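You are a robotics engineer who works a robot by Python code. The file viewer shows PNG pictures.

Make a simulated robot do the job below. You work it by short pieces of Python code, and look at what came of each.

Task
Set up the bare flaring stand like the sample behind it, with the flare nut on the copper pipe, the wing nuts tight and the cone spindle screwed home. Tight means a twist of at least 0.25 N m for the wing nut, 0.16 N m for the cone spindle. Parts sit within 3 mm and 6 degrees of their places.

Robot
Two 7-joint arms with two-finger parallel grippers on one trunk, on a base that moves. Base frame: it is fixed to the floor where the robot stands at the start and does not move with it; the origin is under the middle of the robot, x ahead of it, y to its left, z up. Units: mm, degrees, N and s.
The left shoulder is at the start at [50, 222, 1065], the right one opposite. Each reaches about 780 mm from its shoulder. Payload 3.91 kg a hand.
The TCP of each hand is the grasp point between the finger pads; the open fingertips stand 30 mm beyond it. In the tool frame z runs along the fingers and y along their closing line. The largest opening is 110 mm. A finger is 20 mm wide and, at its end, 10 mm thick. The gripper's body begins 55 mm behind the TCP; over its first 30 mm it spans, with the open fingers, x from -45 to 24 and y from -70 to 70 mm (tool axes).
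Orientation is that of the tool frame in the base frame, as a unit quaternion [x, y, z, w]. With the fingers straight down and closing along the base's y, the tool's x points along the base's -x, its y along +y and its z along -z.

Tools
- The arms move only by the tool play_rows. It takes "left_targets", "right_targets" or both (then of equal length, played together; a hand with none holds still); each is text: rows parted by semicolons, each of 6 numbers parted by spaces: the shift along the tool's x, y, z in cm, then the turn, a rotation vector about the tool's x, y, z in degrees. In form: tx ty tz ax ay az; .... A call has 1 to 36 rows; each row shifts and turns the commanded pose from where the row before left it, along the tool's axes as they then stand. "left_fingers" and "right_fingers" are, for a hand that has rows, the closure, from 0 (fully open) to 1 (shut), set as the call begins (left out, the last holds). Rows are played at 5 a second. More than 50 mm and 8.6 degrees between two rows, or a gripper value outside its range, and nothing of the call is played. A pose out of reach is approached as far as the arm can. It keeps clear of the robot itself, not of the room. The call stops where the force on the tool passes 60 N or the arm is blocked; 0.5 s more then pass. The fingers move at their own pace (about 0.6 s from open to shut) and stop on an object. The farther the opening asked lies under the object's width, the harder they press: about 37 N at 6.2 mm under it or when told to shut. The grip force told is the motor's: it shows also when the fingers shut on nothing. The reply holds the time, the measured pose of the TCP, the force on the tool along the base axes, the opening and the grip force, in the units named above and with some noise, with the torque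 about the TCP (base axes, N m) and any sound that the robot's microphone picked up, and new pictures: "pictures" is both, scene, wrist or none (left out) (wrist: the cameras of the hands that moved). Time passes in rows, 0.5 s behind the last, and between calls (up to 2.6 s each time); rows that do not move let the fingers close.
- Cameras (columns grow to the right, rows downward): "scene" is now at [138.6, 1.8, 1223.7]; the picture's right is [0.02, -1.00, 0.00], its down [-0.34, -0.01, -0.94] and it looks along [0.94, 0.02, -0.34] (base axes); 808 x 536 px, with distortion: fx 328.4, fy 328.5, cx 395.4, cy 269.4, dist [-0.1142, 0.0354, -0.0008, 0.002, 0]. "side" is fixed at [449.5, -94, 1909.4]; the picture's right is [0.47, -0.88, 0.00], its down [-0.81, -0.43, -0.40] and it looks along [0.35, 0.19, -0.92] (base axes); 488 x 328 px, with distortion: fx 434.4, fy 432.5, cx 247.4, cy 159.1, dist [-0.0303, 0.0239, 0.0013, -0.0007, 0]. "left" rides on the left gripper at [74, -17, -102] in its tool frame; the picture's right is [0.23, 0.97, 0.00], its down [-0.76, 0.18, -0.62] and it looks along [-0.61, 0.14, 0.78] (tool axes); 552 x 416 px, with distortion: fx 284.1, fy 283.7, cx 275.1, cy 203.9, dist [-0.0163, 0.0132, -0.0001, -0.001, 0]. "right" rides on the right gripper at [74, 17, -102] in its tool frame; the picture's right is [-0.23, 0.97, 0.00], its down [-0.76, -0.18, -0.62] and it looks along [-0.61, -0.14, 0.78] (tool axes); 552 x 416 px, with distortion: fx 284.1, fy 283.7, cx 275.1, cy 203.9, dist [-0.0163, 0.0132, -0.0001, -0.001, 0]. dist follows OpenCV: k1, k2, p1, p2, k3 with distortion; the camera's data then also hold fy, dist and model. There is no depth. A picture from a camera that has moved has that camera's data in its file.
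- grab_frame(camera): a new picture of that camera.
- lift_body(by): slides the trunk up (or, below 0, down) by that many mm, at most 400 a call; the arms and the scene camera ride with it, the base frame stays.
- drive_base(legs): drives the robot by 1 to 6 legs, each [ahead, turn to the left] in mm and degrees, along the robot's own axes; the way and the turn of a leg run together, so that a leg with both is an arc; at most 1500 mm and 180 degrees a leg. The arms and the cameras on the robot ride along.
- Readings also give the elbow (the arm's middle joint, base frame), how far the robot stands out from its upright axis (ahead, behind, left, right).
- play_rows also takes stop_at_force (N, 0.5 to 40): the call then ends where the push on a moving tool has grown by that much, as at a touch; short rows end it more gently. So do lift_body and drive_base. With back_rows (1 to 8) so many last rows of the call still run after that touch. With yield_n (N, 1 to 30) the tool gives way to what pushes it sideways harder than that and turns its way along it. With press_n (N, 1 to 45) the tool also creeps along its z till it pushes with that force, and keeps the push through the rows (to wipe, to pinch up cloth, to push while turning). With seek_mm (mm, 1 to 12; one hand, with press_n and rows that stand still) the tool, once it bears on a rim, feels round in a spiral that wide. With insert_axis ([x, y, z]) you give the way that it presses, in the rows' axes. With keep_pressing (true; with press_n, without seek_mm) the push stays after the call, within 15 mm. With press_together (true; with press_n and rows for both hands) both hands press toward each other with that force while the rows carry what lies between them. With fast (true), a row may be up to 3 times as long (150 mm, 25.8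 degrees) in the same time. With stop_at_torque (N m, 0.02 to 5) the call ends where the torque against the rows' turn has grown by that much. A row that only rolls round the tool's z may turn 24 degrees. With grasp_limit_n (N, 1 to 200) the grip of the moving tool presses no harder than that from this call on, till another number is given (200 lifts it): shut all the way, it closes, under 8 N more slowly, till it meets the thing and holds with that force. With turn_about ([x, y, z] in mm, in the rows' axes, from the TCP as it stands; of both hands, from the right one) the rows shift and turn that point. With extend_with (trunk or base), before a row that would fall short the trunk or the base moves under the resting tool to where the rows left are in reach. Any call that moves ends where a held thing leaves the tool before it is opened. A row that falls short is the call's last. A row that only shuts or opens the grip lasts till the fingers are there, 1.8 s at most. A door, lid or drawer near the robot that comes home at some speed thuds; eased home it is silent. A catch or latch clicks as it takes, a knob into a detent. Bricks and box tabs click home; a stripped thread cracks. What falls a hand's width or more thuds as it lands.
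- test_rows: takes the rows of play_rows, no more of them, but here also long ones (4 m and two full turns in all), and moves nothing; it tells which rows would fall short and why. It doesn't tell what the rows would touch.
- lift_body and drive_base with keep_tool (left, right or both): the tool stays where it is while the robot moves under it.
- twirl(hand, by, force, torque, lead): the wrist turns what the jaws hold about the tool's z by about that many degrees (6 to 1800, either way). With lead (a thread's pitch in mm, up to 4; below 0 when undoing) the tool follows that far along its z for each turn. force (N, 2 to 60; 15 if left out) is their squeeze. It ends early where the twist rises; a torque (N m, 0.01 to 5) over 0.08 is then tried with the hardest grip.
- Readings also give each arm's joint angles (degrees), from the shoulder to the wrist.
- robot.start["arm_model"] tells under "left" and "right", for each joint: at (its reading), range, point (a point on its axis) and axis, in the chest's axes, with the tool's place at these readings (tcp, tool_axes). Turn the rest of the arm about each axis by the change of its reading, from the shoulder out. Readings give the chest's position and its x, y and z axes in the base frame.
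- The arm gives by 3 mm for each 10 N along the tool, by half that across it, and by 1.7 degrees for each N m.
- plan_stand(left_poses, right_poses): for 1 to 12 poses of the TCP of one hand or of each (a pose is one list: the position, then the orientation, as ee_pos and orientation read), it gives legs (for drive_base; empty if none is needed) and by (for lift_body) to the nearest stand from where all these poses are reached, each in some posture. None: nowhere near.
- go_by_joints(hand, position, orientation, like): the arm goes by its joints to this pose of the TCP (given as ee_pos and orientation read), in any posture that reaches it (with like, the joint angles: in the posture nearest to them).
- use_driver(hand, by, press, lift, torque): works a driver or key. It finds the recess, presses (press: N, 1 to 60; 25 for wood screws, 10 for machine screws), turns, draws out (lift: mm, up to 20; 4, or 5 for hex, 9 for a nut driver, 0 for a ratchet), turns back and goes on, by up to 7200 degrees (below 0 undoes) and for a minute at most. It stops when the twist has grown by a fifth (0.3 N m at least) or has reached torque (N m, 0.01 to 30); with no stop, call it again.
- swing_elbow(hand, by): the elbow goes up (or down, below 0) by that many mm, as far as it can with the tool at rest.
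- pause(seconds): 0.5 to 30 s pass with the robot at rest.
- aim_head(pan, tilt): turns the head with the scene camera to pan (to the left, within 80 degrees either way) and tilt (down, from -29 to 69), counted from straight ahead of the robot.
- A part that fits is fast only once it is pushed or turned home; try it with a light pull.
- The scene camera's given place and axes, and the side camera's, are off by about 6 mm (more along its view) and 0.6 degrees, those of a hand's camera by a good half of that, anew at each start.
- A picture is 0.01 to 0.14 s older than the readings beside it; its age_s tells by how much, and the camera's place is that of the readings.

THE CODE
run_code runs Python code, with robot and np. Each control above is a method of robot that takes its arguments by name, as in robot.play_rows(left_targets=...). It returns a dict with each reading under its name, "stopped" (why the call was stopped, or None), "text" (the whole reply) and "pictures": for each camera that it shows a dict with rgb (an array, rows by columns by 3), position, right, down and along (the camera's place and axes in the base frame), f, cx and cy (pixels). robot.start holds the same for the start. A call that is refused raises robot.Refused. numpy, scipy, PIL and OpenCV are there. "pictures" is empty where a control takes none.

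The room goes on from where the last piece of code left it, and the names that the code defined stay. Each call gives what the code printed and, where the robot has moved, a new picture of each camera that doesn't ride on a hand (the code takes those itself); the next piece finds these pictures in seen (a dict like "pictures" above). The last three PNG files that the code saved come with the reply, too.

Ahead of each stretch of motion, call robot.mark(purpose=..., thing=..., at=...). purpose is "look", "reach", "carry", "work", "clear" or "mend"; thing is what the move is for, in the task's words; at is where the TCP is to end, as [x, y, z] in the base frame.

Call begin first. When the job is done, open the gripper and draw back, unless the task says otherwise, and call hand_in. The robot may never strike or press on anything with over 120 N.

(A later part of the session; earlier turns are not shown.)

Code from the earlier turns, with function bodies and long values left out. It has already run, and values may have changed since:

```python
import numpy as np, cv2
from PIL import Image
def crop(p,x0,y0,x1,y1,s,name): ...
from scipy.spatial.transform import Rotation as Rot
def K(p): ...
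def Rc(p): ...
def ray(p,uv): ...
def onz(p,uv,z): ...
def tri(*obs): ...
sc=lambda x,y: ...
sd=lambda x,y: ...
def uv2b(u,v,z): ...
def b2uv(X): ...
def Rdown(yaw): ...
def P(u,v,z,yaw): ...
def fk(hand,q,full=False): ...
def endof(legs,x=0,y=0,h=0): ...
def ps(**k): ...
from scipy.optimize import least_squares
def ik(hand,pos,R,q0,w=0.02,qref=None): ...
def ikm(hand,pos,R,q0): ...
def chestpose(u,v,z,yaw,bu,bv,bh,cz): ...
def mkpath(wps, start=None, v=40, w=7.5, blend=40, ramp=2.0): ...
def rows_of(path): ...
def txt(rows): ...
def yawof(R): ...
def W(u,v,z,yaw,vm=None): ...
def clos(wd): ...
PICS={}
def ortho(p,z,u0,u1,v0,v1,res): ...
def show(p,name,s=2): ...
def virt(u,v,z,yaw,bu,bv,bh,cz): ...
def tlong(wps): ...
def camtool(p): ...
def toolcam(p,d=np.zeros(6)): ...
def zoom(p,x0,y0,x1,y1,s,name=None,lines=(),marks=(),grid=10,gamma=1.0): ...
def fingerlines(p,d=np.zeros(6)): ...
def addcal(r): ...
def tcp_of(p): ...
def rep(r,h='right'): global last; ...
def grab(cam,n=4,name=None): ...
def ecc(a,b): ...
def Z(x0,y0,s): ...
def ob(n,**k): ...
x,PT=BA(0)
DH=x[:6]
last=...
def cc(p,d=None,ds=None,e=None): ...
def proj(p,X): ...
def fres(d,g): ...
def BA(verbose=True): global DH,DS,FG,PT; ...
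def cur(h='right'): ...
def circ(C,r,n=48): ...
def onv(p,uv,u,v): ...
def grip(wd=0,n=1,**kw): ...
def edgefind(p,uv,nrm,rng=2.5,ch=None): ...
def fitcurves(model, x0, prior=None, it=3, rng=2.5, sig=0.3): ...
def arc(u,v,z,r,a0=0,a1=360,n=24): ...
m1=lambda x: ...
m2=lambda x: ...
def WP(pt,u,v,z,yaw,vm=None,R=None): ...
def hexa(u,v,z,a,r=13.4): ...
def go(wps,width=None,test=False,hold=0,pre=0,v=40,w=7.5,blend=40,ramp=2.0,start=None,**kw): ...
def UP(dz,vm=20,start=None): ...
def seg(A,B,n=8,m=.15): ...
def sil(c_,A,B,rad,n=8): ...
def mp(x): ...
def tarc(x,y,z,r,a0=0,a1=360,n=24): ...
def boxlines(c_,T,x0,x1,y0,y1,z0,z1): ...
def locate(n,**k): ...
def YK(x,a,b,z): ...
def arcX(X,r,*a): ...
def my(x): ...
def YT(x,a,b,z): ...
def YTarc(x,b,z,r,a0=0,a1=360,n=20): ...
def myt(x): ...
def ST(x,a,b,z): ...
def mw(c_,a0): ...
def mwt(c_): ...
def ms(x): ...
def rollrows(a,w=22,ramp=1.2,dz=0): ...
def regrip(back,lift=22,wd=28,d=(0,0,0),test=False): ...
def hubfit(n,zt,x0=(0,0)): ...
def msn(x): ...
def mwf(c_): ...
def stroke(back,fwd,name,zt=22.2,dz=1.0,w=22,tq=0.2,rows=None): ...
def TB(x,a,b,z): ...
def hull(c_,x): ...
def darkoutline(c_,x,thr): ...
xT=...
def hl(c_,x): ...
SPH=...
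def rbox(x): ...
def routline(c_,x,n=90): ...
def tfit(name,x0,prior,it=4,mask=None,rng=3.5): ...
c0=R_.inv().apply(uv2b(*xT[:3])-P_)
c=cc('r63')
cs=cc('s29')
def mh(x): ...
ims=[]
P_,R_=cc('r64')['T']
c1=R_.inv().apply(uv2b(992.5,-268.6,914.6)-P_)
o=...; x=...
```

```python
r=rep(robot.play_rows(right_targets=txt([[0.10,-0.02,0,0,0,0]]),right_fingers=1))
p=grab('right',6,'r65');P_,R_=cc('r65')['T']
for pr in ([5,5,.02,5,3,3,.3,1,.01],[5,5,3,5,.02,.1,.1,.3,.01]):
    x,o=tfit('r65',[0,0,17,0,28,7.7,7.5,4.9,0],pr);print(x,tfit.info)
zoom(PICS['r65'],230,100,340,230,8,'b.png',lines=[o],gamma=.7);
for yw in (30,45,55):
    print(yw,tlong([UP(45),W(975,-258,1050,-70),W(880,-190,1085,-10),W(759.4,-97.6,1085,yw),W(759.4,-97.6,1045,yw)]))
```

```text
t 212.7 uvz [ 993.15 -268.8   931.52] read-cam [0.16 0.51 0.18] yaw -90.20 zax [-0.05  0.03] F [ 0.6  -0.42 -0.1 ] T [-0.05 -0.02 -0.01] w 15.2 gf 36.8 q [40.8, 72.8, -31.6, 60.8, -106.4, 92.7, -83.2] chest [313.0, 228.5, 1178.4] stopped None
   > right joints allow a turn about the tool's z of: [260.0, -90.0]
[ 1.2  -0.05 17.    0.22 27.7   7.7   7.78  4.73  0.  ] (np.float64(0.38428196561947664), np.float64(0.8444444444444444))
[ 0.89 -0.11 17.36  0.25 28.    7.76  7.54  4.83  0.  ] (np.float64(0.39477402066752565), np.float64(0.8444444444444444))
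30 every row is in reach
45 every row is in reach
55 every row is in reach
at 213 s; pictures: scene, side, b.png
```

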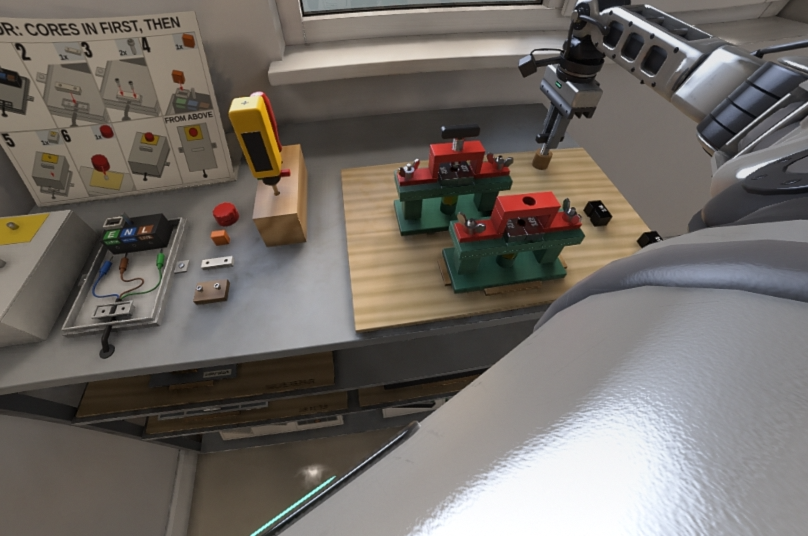

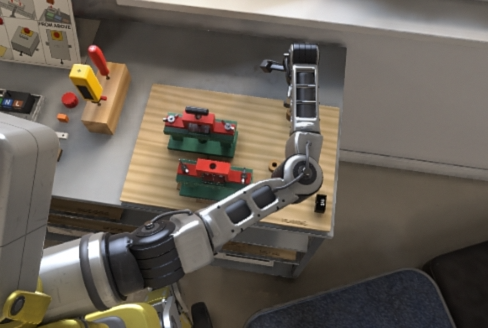

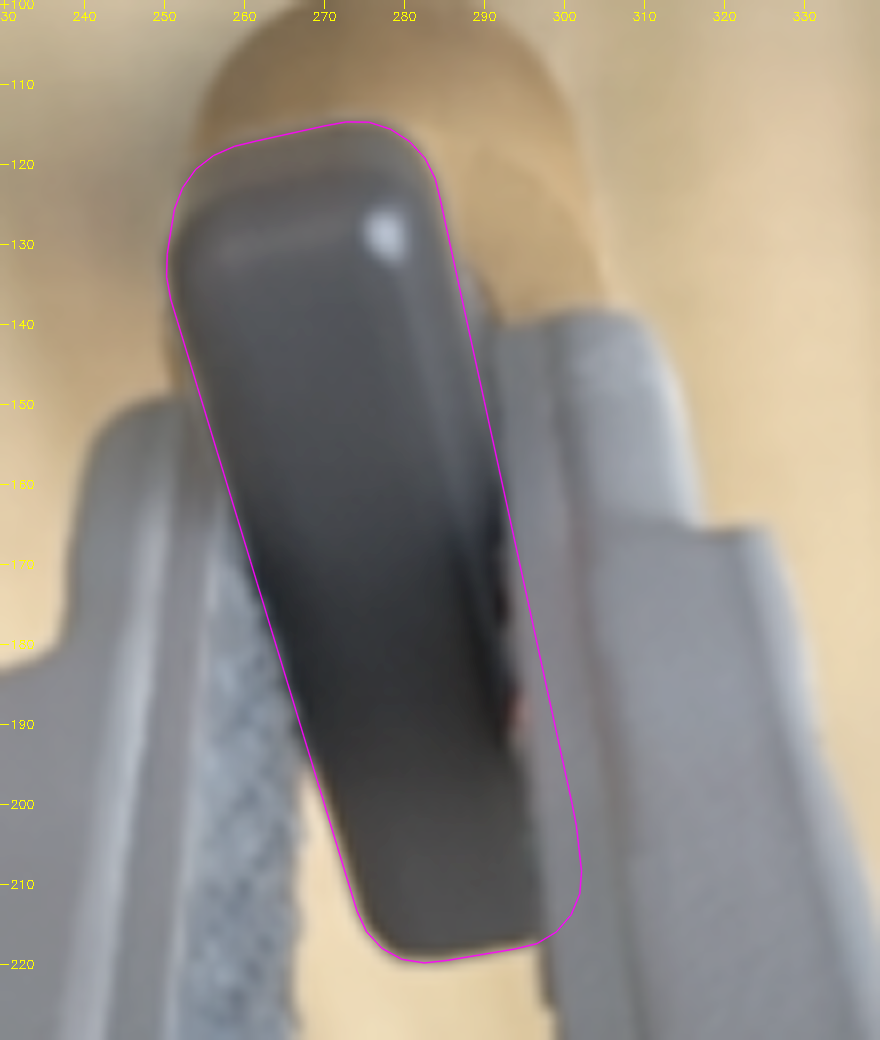

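```python
robot.mark(purpose='carry',thing='cone spindle',at=list(uv2b(759.4,-97.6,1050)))
SP=np.array([1.0,0,0])
wps=[UP(75,22),W(965,-250,1058,-62),W(880,-190,1088,-18),WP(SP,759.4,-97.6,1083,45)]
t=go(wps,test=True,w=8.2,blend=30);assert 'every row' in t['text']
r=go(wps,w=8.2,blend=30,hold=2)
p=grab('right',6,'r66');c=cc('r66');print({k:PT[k] for k in PT if k.startswith('Y')})
Y=[uv2b(*PT[k]) for k in ('YFL','YFR','YBR')]
zoom(p,190,50,370,200,6,'b.png',lines=[proj(c,arc(759.4,-97.6,987.3,8.65))],marks=list(proj(c,Y)),gamma=.8);
p=grab('scene',8,'s30');cs=cc('s30');q=proj(cs,[uv2b(759.4,-97.6,1020)])[0].astype(int)
P_,R_=c['T'];ax=np.array([P_+R_.apply([1,0,z]) for z in (25,80)])
zoom(p,q[0]-55,q[1]-55,q[0]+55,q[1]+55,9,'a.png',lines=[proj(cs,arc(759.4,-97.6,987.3,8.65)),proj(cs,ax)],gamma=.7);
```

```text
22 every row is in reach
t 217.6 uvz [ 759.87  -96.18 1085.37] read-cam [ 0.1  -0.53 -0.47] yaw 44.87 zax [ 0.03 -0.23] F [ 1.17 -0.3  -0.6 ] T [-0.01 -0.01  0.01] w 15.2 gf 37.2 q [51.6, 101.5, -31.8, 133.7, -70.7, 99.6, -161.4] chest [313.1, 228.5, 1178.4] stopped None
   > right_mean force: [-0.44, 0.37, -1.52]
   > right joints allow a turn about the tool's z of: [360.0, -10.0]
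{'YC': array([749.27, 157.52, 987.59]), 'YFL': array([723.83, 188.78, 987.76]), 'YFR': array([748.18, 116.95, 987.78]), 'YBR': array([774.47, 126.34, 987.93]), 'YfFR': array([764.07,  69.76, 946.86])}
at 218 s; pictures: scene, side, b.png, a.png
```

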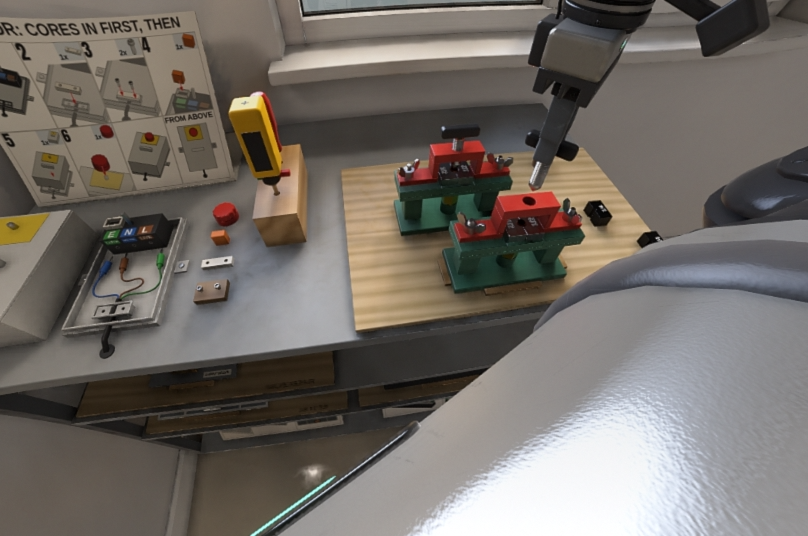

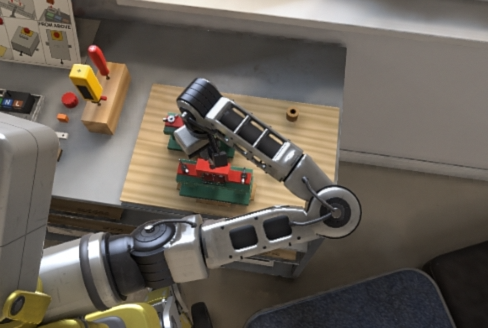

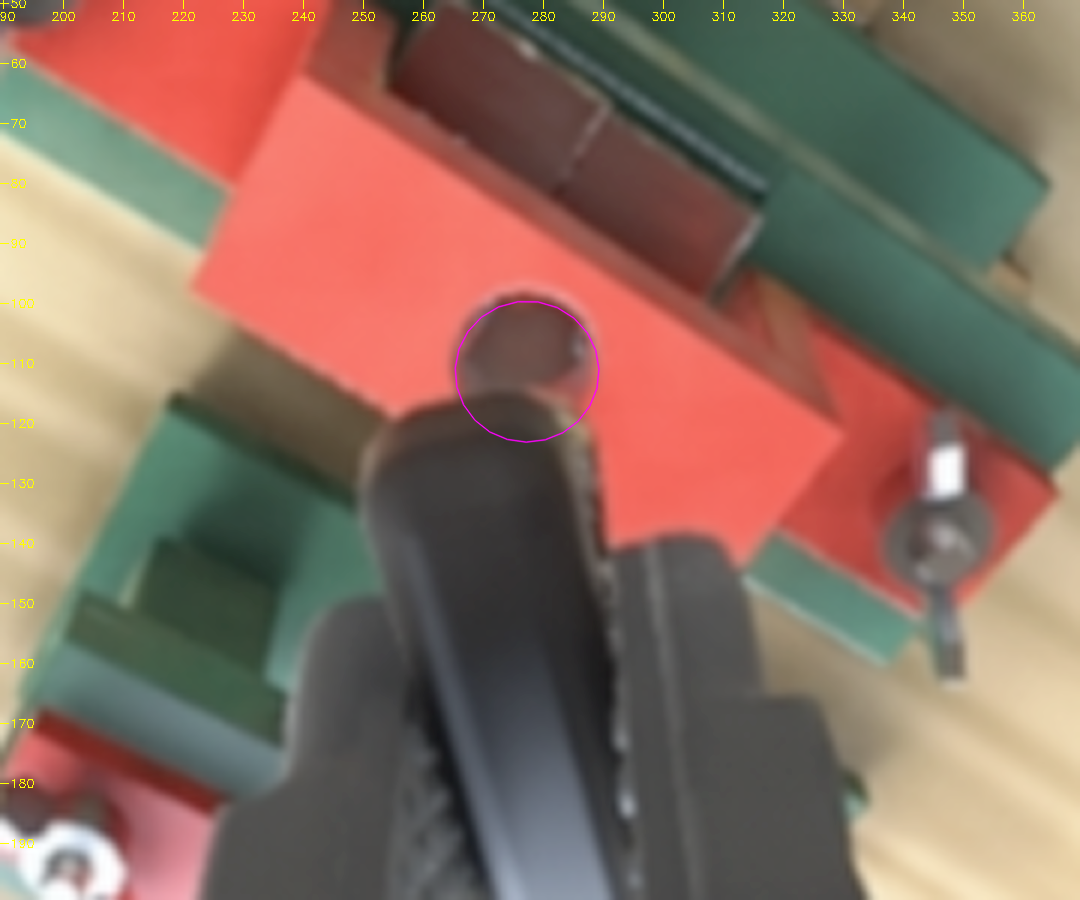

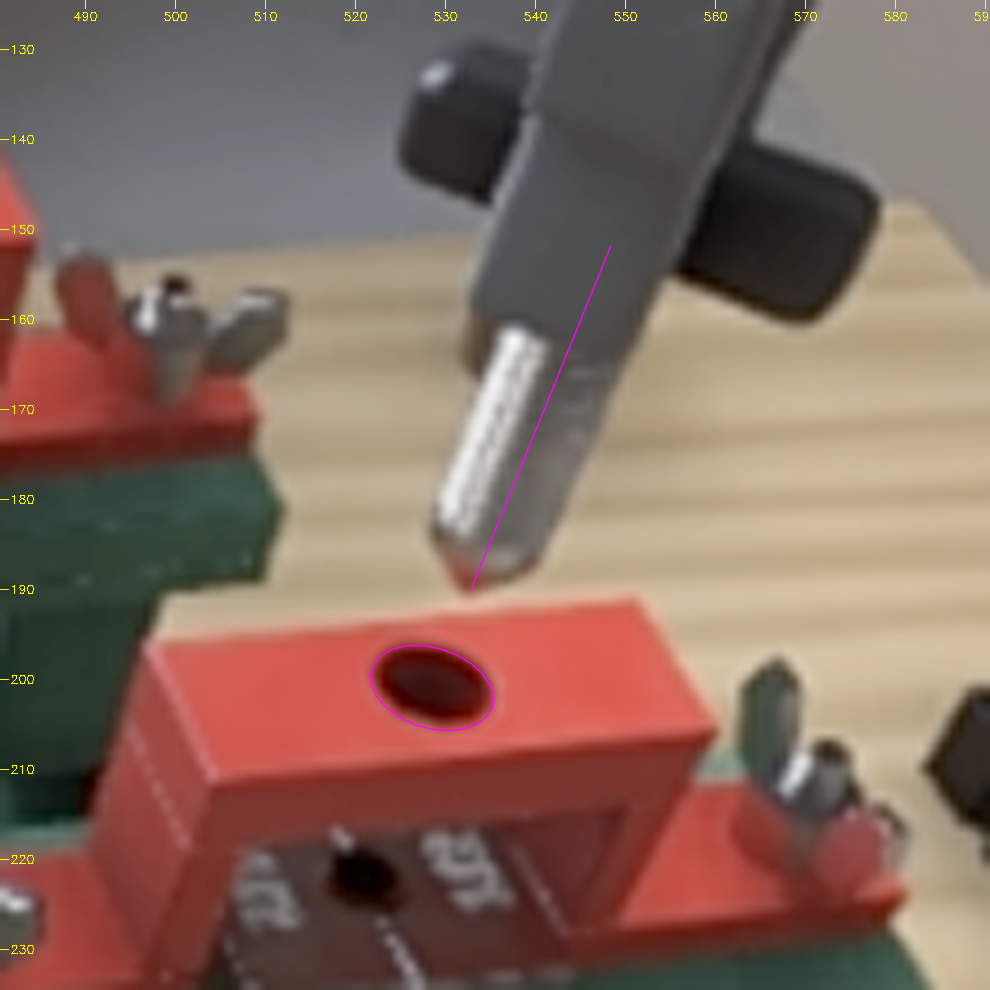

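```python
c=cc('r66');cs=cc('s30');P_,R_=c['T']
def myk(x):
    u,v,z,a,r_,hl_,hw=x;E=Rot.from_euler('z',a,degrees=True)
    C=lambda i,j:uv2b(*(np.array([u,v,z])+E.apply([i*hw,j*hl_,0])))
    return [(c,arc(u,v,z,r_,120,320,20)),(c,seg(C(-1,1),C(-1,-1),14,.08)),(c,seg(C(-1,1),C(1,1),6)),(c,seg(C(-1,-1),C(.7,-1),6)),(c,seg(C(1,1),C(1,.25),6))]
x=fitcurves(myk,[758.6,-98.2,987.3,0,8.65,38,14],prior=[4,4,.7,2,1,.3,.3]);print(x,fitcurves.info)
hc=uv2b(*x[:3]);print('hole in tool',R_.inv().apply(hc-P_))
zoom(c,210,50,340,160,8,'b.png',lines=[proj(c,X) for _,X in myk(x)],gamma=.8);
xx,o=tfit('r66',[1,0,17.2,0,28,7.7,7.5,4.9,0],[5,5,.3,5,.02,.1,.1,.3,.01],mask=lambda uv:uv[:,1]<148);print(xx)
def msc(y):
    A=P_+R_.apply([y[0],0,50]);B=P_+R_.apply([y[1],0,68])
    return sil(cs,A,B,y[2],10)+[(cs,arc(y[3],y[4],987.3,y[5]))]
y=fitcurves(msc,[1,1,7.5,759.4,-97.6,8.5]);print(y,fitcurves.info,R_.inv().apply(uv2b(y[3],y[4],987.3)-P_))
zoom(cs,505,150,565,215,14,'a.png',lines=[proj(cs,X) for _,X in msc(y)],gamma=.8);
q=proj(cs,[uv2b(882,-38,985)])[0].astype(int);zoom(cs,q[0]-60,q[1]-40,q[0]+60,q[1]+70,9,'c.png',gamma=.7);
```

```text
[758.74 -98.53 987.5   -0.6    8.56  38.16  14.15] (0.18, [1.0, 1.0, 0.83, 1.0, 0.67])
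hole in tool [ 2.22 -0.55 97.88]
[ 1.1  -0.4  17.24  0.08 28.    7.6   7.37  4.66  0.  ]
[  0.65   0.61   7.64 760.01 -98.2    8.22] (0.09, [1.0, 1.0, 1.0]) [ 1.09 -1.21 98.08]
at 218 s; pictures: b.png, a.png, c.png
```

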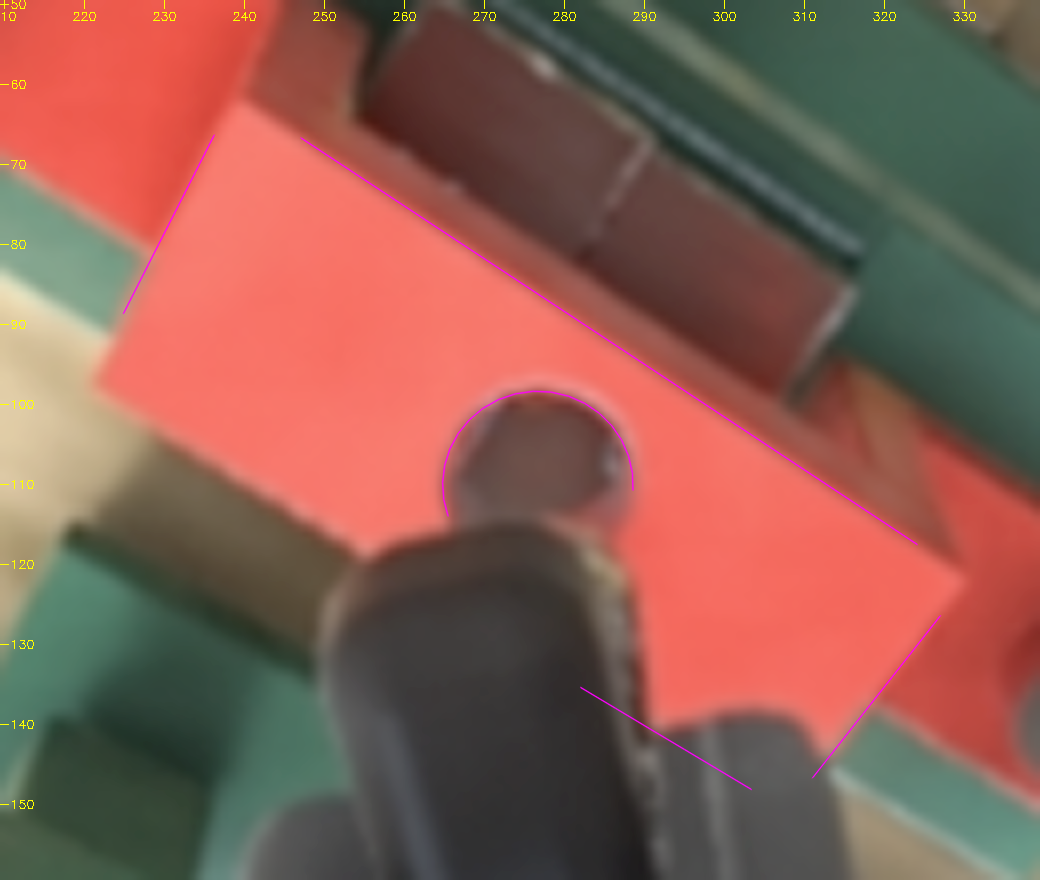

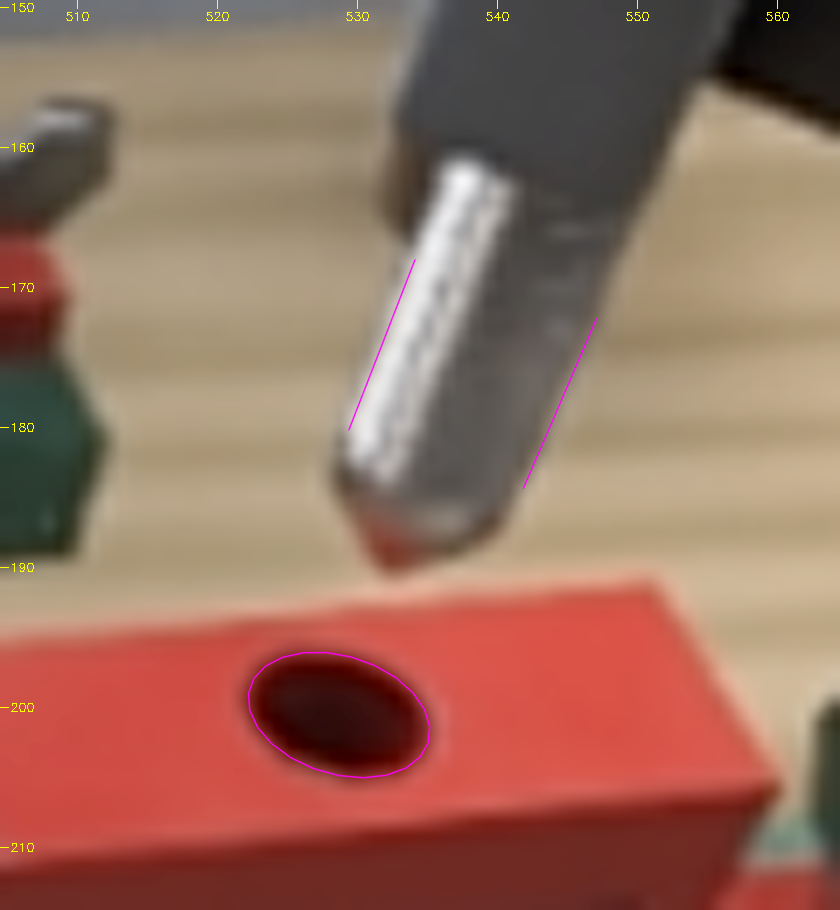

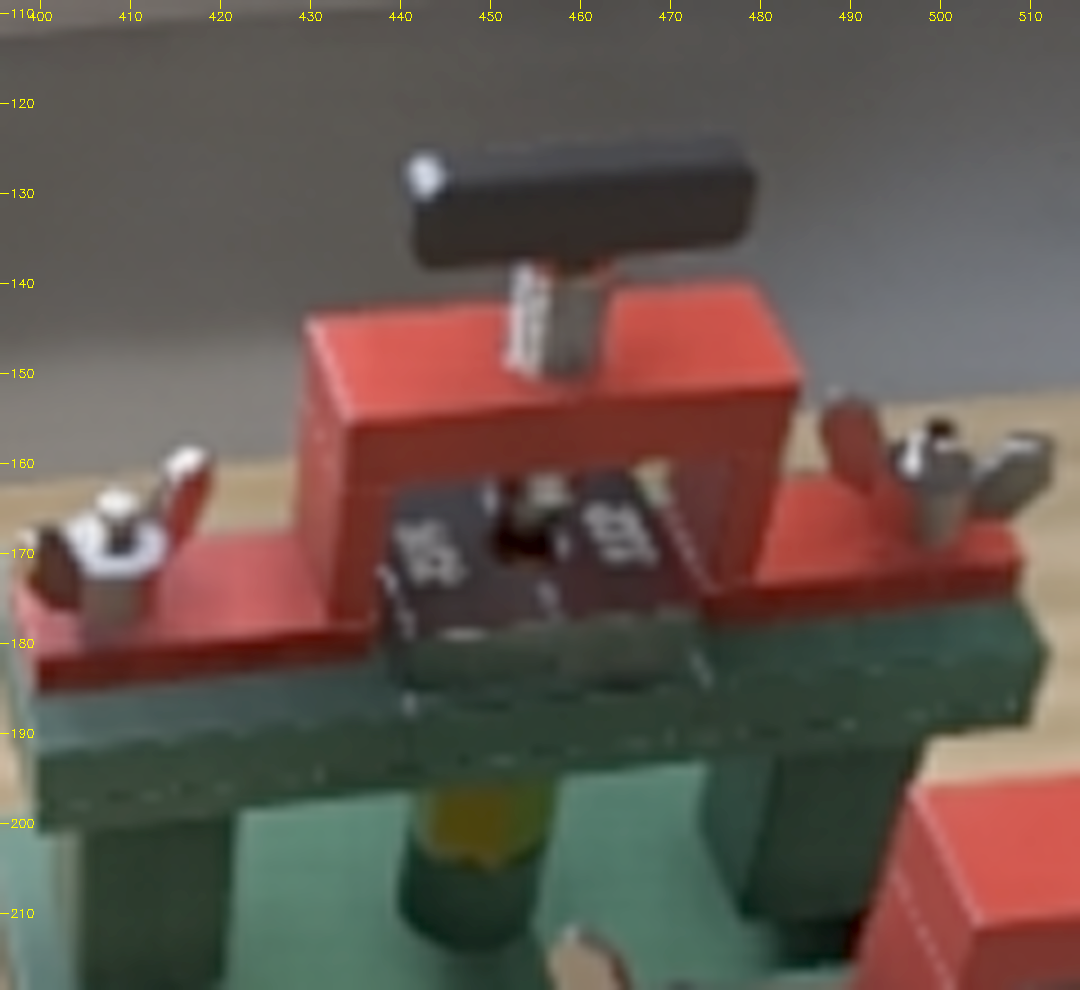

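```python
rows=[[.04,-.025,.45,0,0,0]]*2+[[0,0,.5,0,0,0]]*2+[[0,0,.24,0,0,0]]*14
r=rep(robot.play_rows(right_targets=txt(rows),stop_at_force=3.5))
def chk(nr,ns):
    p=grab('right',6,nr);c=cc(nr);P_,R_=c['T']
    xx,o=tfit(nr,[1,0,17.2,0,28,7.7,7.5,4.9,0],[5,5,1.5,5,.02,.1,.1,.3,.01],mask=lambda uv:(uv[:,1]<148)|((uv[:,1]>198)&(uv[:,0]<294)));print('handle',xx[:4])
    zoom(p,190,70,370,240,6,'b.png',lines=[proj(c,arc(759,-98.2,987.3,8.65)),o],gamma=.8)
    p=grab('scene',8,ns);cs=cc(ns);ax=np.array([P_+R_.apply([1,0,z]) for z in (25,80)])
    zoom(p,470,135,590,255,8,'a.png',lines=[proj(cs,ax)],gamma=.7)
chk('r67','s31')
```

```text
t 221.5 uvz [ 759.7   -96.97 1038.91] read-cam [ 0.45 -0.12 -0.11] yaw 44.72 zax [ 0.   -0.14] F [ 1.01 -0.14  0.8 ] T [0.01 0.02 0.  ] w 15.2 gf 36.8 q [48.4, 104.6, -40.8, 136.6, -77.3, 88.9, -162.6] chest [313.0, 228.6, 1178.4] stopped stopped in row 17 (right hand): the force on the tool changed by as much as was asked; the commanded pose now lies on the row's line, as far along as the tool got
   > right joints allow a turn about the tool's z of: [350.0, -10.0]
   > stopped in row 17 (right hand): the force on the tool changed by as much as was asked; the commanded pose now lies on the row's line, as far along as the tool got
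handle [ 1.08 -0.56 17.18  0.95]
at 222 s; pictures: scene, side, b.png, a.png
```

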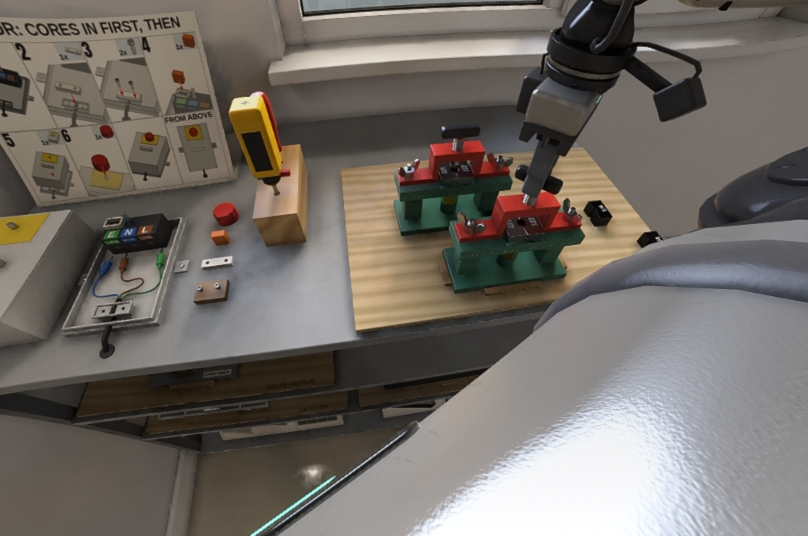

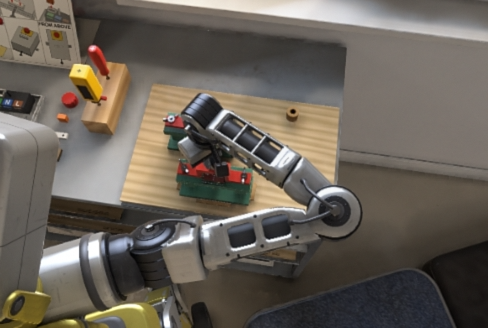

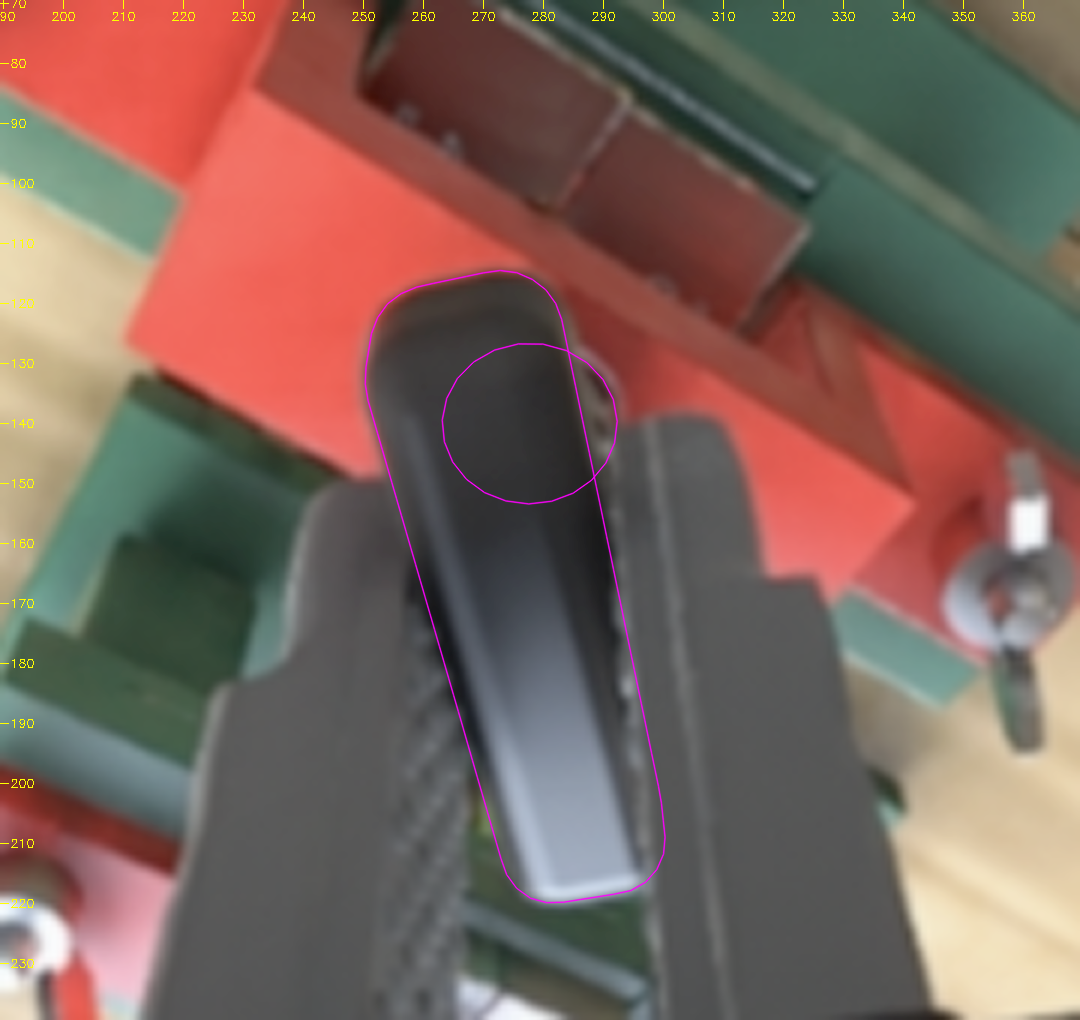

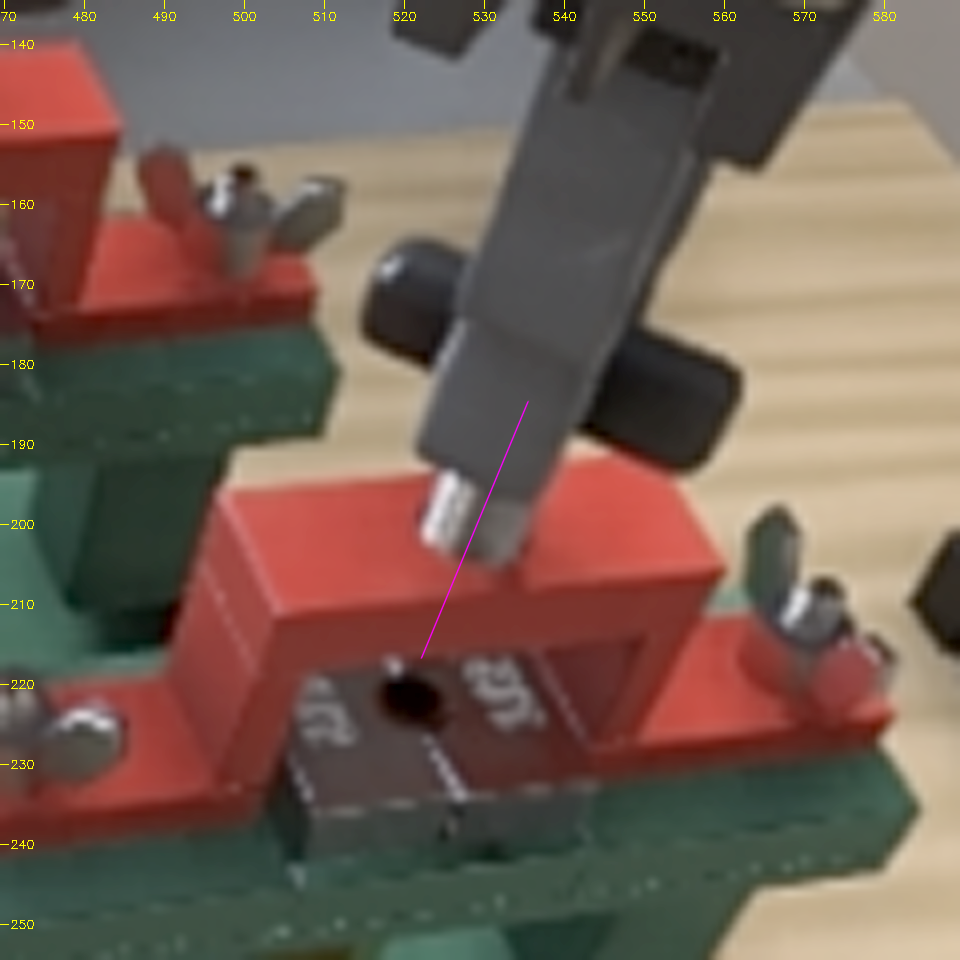

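```python
def wbox(x):
    # board frame: x=[u,v,z,yaw(long axis from u)]
    Q=rbox(np.array([0,0,0,x[3],28,7.7,7.5,4.8,0]))+x[:3]
    return Rot.from_euler('z',19.2,degrees=True).apply(Q)
def wout(c_,x,n=70):
    H=cv2.convexHull(proj(c_,wbox(x)).astype(np.float32))[:,0].astype(float);H=np.r_[H,H[:1]]
    s=np.r_[0,np.cumsum(np.linalg.norm(np.diff(H,axis=0),axis=1))];t=np.linspace(0,s[-1],n,endpoint=False)
    return np.c_[np.interp(t,s,H[:,0]),np.interp(t,s,H[:,1])]
def wfit(c_,x0,prior,it=4,rng=3):
    x=np.array(x0,float);x0=x.copy()
    for k in range(it):
        uv=wout(c_,x);tg=np.roll(uv,-1,0)-np.roll(uv,1,0);tg/=np.linalg.norm(tg,axis=1)[:,None];n_=np.c_[tg[:,1],-tg[:,0]]
        if ((uv-uv.mean(0))*n_).sum()<0: n_=-n_
        e,ok,g=edgefind(c_,uv,n_,rng if k==0 else 1.5);ok=ok&(g>3)
        f=lambda y:np.r_[((proj(c_,wbox(y))@n_.T).max(0)-(e*n_).sum(1))*ok/.3,(y-x0)/np.array(prior)]
        x=least_squares(f,x,loss='soft_l1').x
    o=wout(c_,x);return x,np.r_[o,o[:1]]
def ytop(c_,x,back=((1,.4),(-.4,-1))):
    u,v,z,a=x;E=Rot.from_euler('z',a,degrees=True)
    C=lambda i,j:uv2b(*(np.array([u,v,z])+E.apply([i*14.1,j*38.1,0])))
    return [(c_,seg(C(-1,1),C(-1,-1),14,.08)),(c_,seg(C(-1,1),C(1,1),6)),(c_,seg(C(-1,-1),C(1,-1),6))]+[(c_,seg(C(1,a_),C(1,b_),6)) for a_,b_ in back]
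cs=cc('s31')
yS=fitcurves(lambda x:ytop(cs,x),[882,-38,987.4,0],prior=[9,9,.05,3]);print(yS,fitcurves.info)
xs,o=wfit(cs,[yS[0],yS[1],1016,90],[.1,2,9,15]);print(xs)
zoom(cs,420,110,500,175,12,'a.png',lines=[o]+[proj(cs,X) for _,X in ytop(cs,yS)],gamma=.7)
print(robot.test_rows(right_targets=txt(rollrows(324,16)))['text'])
```

```text
[883.33 -38.71 987.4   -0.31] (0.14, [1.0, 1.0, 1.0, 1.0, 1.0])
[ 883.34  -38.64 1013.87   89.94]
every row is in reach
at 222 s; pictures: scene, side, a.png
```

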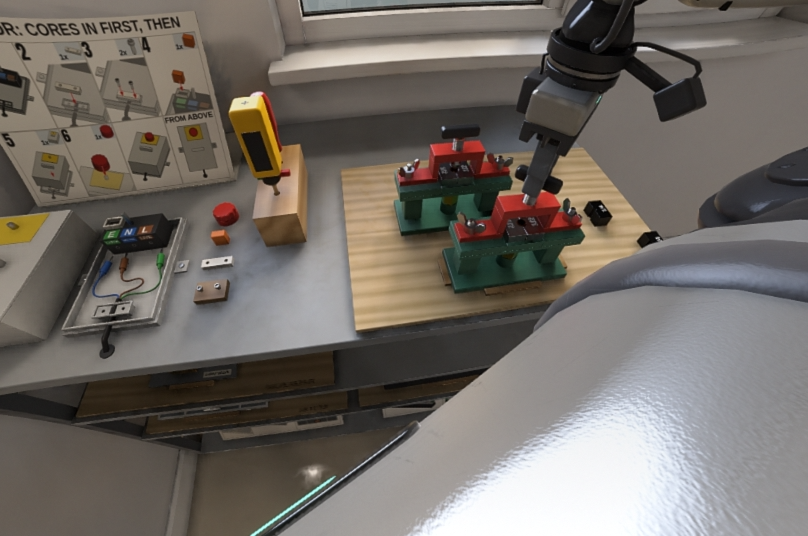

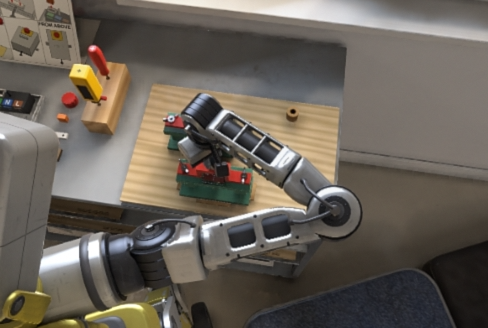

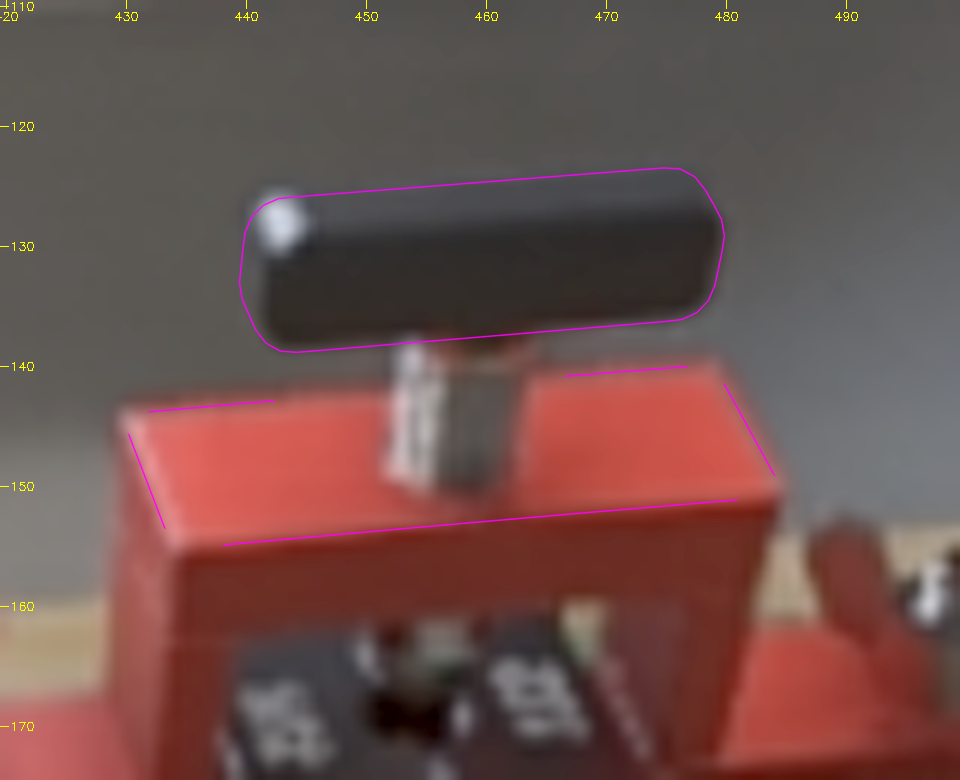

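```python
robot.mark(purpose='work',thing='cone spindle',at=list(uv2b(759,-98,1031)))
r=rep(robot.play_rows(right_targets=txt(rollrows(324,17)),press_n=4,stop_at_torque=0.16,turn_about=[1.0,-0.2,0]))
chk('r68','s32')
```

```text
t 226.0 uvz [ 759.6   -97.25 1036.54] read-cam [ 0.41 -0.85 -0.44] yaw -279.36 zax [ 0.02 -0.01] F [-0.07 -0.82  3.6 ] T [ 0.02 -0.01  0.02] w 15.2 gf 37.1 q [21.1, 121.7, -24.6, 136.8, -69.0, 68.9, 155.5] chest [312.9, 228.6, 1178.4] stopped None
   > right joints allow a turn about the tool's z of: [30.0, -330.0]
handle [ 0.75  0.12 17.63 -0.17]
at 226 s; pictures: scene, side, b.png, a.png
```

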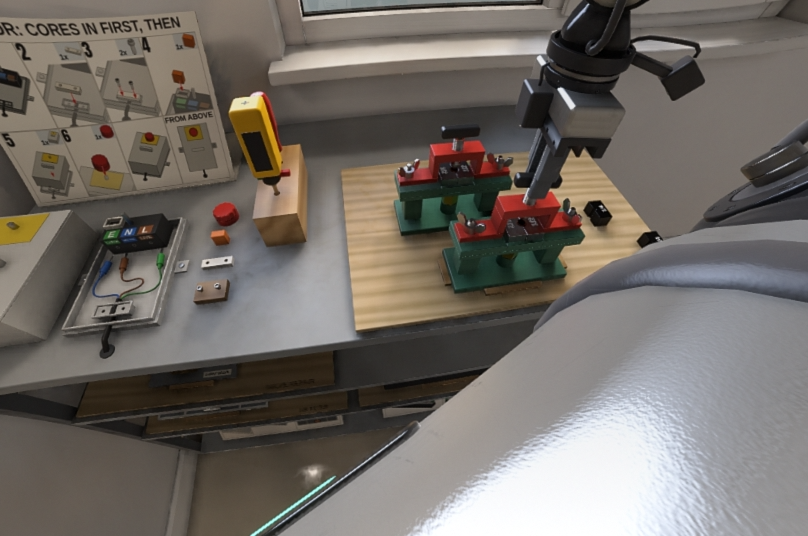

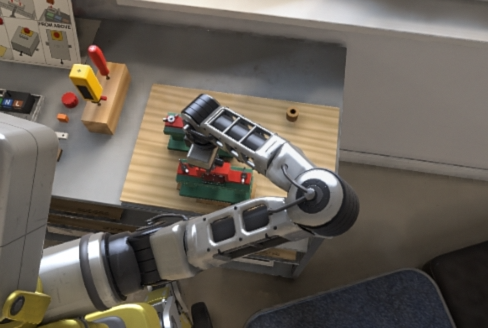

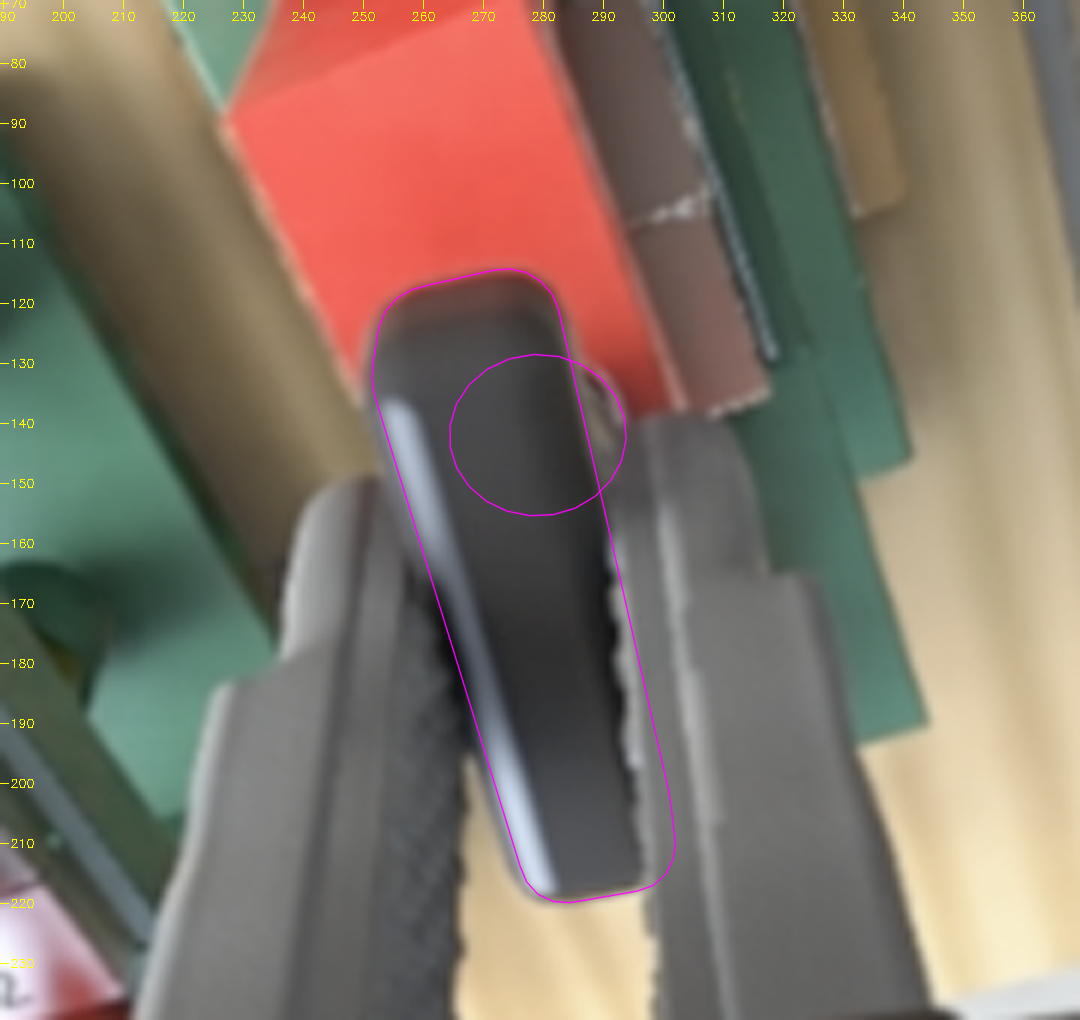

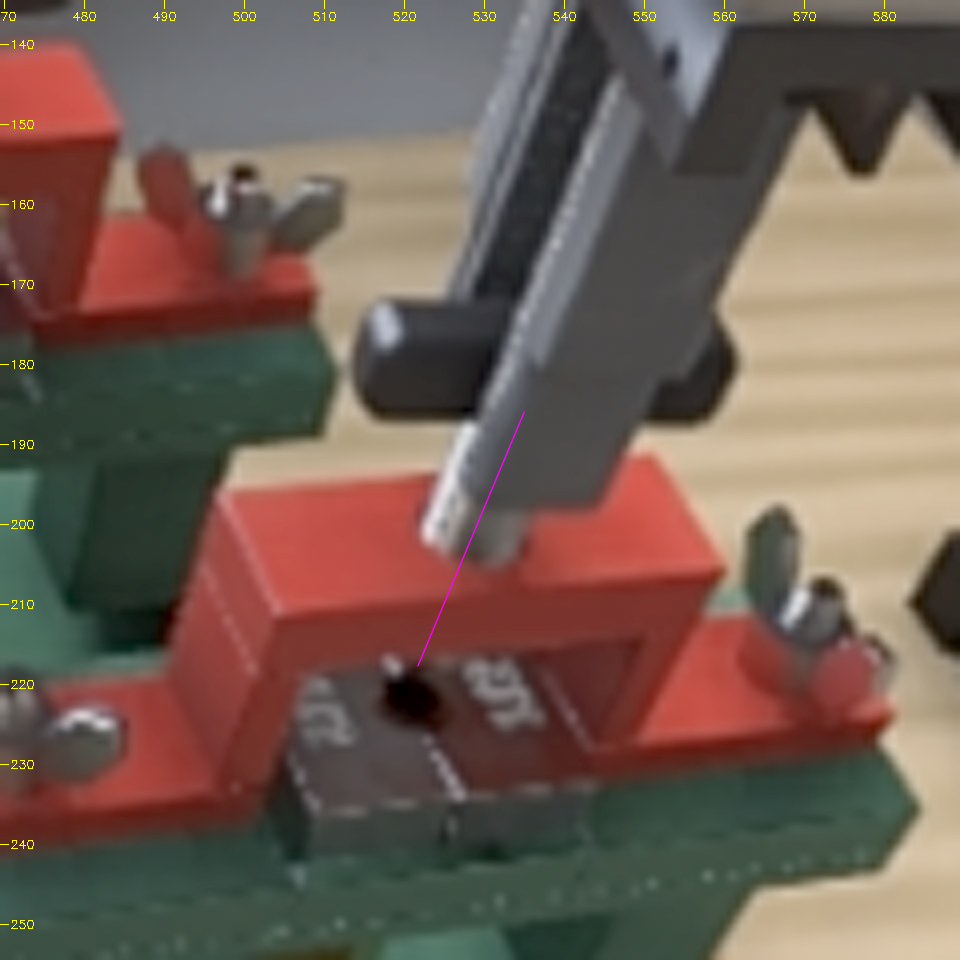

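```python
print(b2uv(last['right_elbow']))
def backrows(dz=0.8,e=(0,0)):
    return [np.array([0,0,-dz/10,0,0,0]),np.array([e[0]/10,e[1]/10,0,0,0,-5])]+rollrows(-165,23.8,0)+[np.array([0,0,0,0,0,-10.])]
print(len(backrows()),robot.test_rows(right_targets=txt(backrows()))['text'])
p=grab('side',6,'d33');zoom(p,120,40,400,260,4,'a.png',grid=0);
print(clos(76))
```

```text
[ 594.08 -313.4  1324.8 ]
10 every row is in reach
0.3090909090909091
at 226 s; pictures: scene, side, a.png
```

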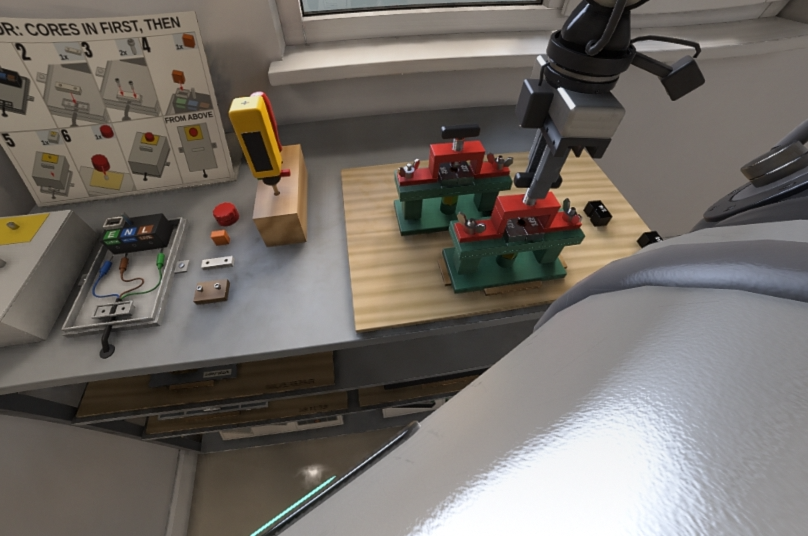

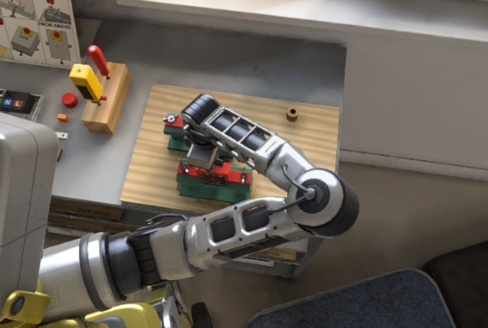

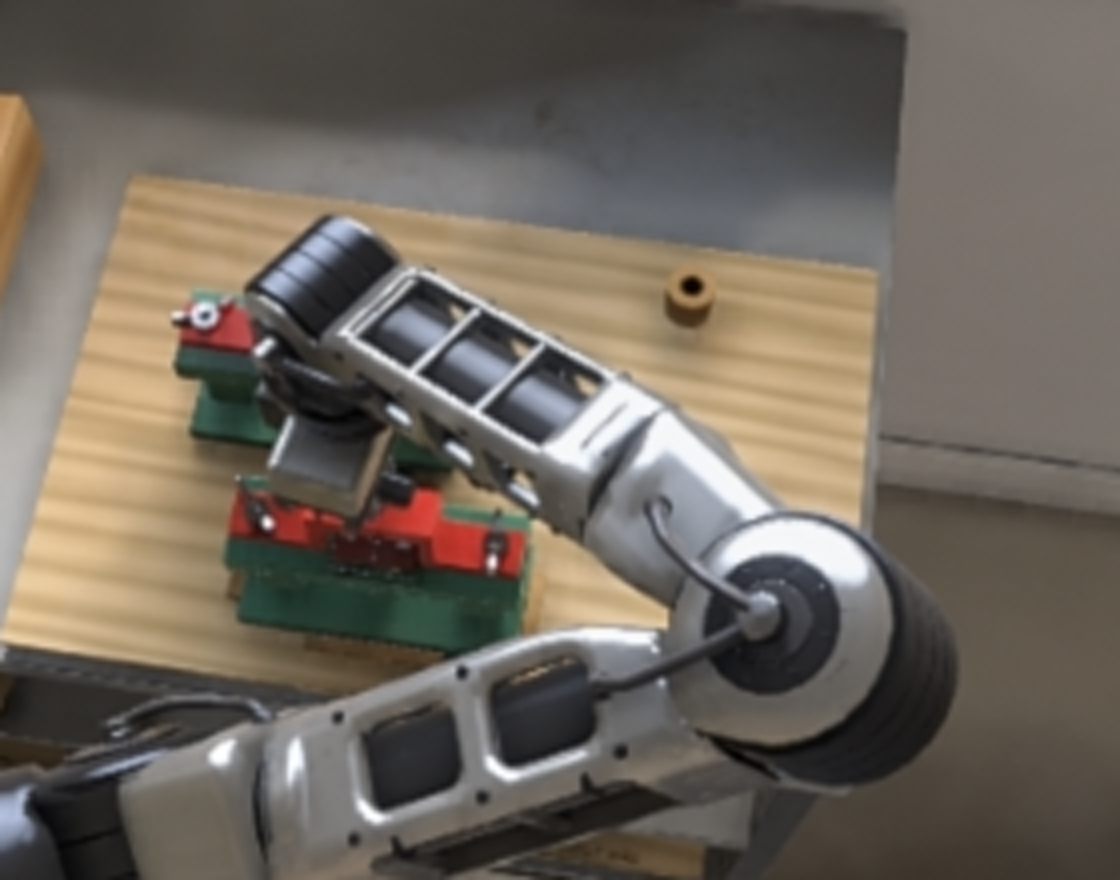

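```python
def sback(name,dz=0.8,e=(0,0)):
    rows=backrows(dz,e);t=robot.test_rows(right_targets=txt(rows));assert 'every row' in t['text'],t['text']
    r=rep(robot.play_rows(right_targets=txt(rows),right_fingers=clos(76)));assert r['stopped'] is None
    p=grab('right',5,name);xx,o=tfit(name,[0,0,17.2,0,28,7.75,7.55,4.8,0],[5,5,3,5,.02,.1,.1,.3,.01],it=5,rng=5)
    P_,R_=cc(name)['T'];print('handle',xx[:4],np.round(tfit.info,2),b2uv(P_+R_.apply(xx[:3])))
    return xx,zoom(p,215,100,345,235,4,lines=[o],gamma=.8)
xx,im=sback('r69',e=(0.8,0));Image.fromarray(im).save('b.png')
p=grab('scene',8,'s33');cs=cc('s33');xs,o=wfit(cs,[760,-98.2,1020,81],[.1,2,9,15]);print(xs);zoom(p,470,135,590,255,8,'a.png',lines=[o],gamma=.7);
```

```text
t 228.8 uvz [ 757.26  -97.74 1037.1 ] read-cam [ 0.67  0.05 -0.5 ] yaw -98.74 zax [-0.01 -0.12] F [-0.67 -0.09 -0.3 ] T [-0.02 -0.02 -0.01] w 75.5 gf 0.0 q [37.6, 109.3, -33.3, 136.9, -75.4, 83.1, -20.5] chest [313.0, 228.5, 1178.4] stopped None
   > right joints allow a turn about the tool's z of: [210.0, -150.0]
handle [ 0.11  0.45 17.47  0.87] [0.38 0.92] [ 757.72  -97.74 1019.63]
[ 760.    -98.61 1020.08   79.13]
at 229 s; pictures: scene, side, b.png, a.png
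```

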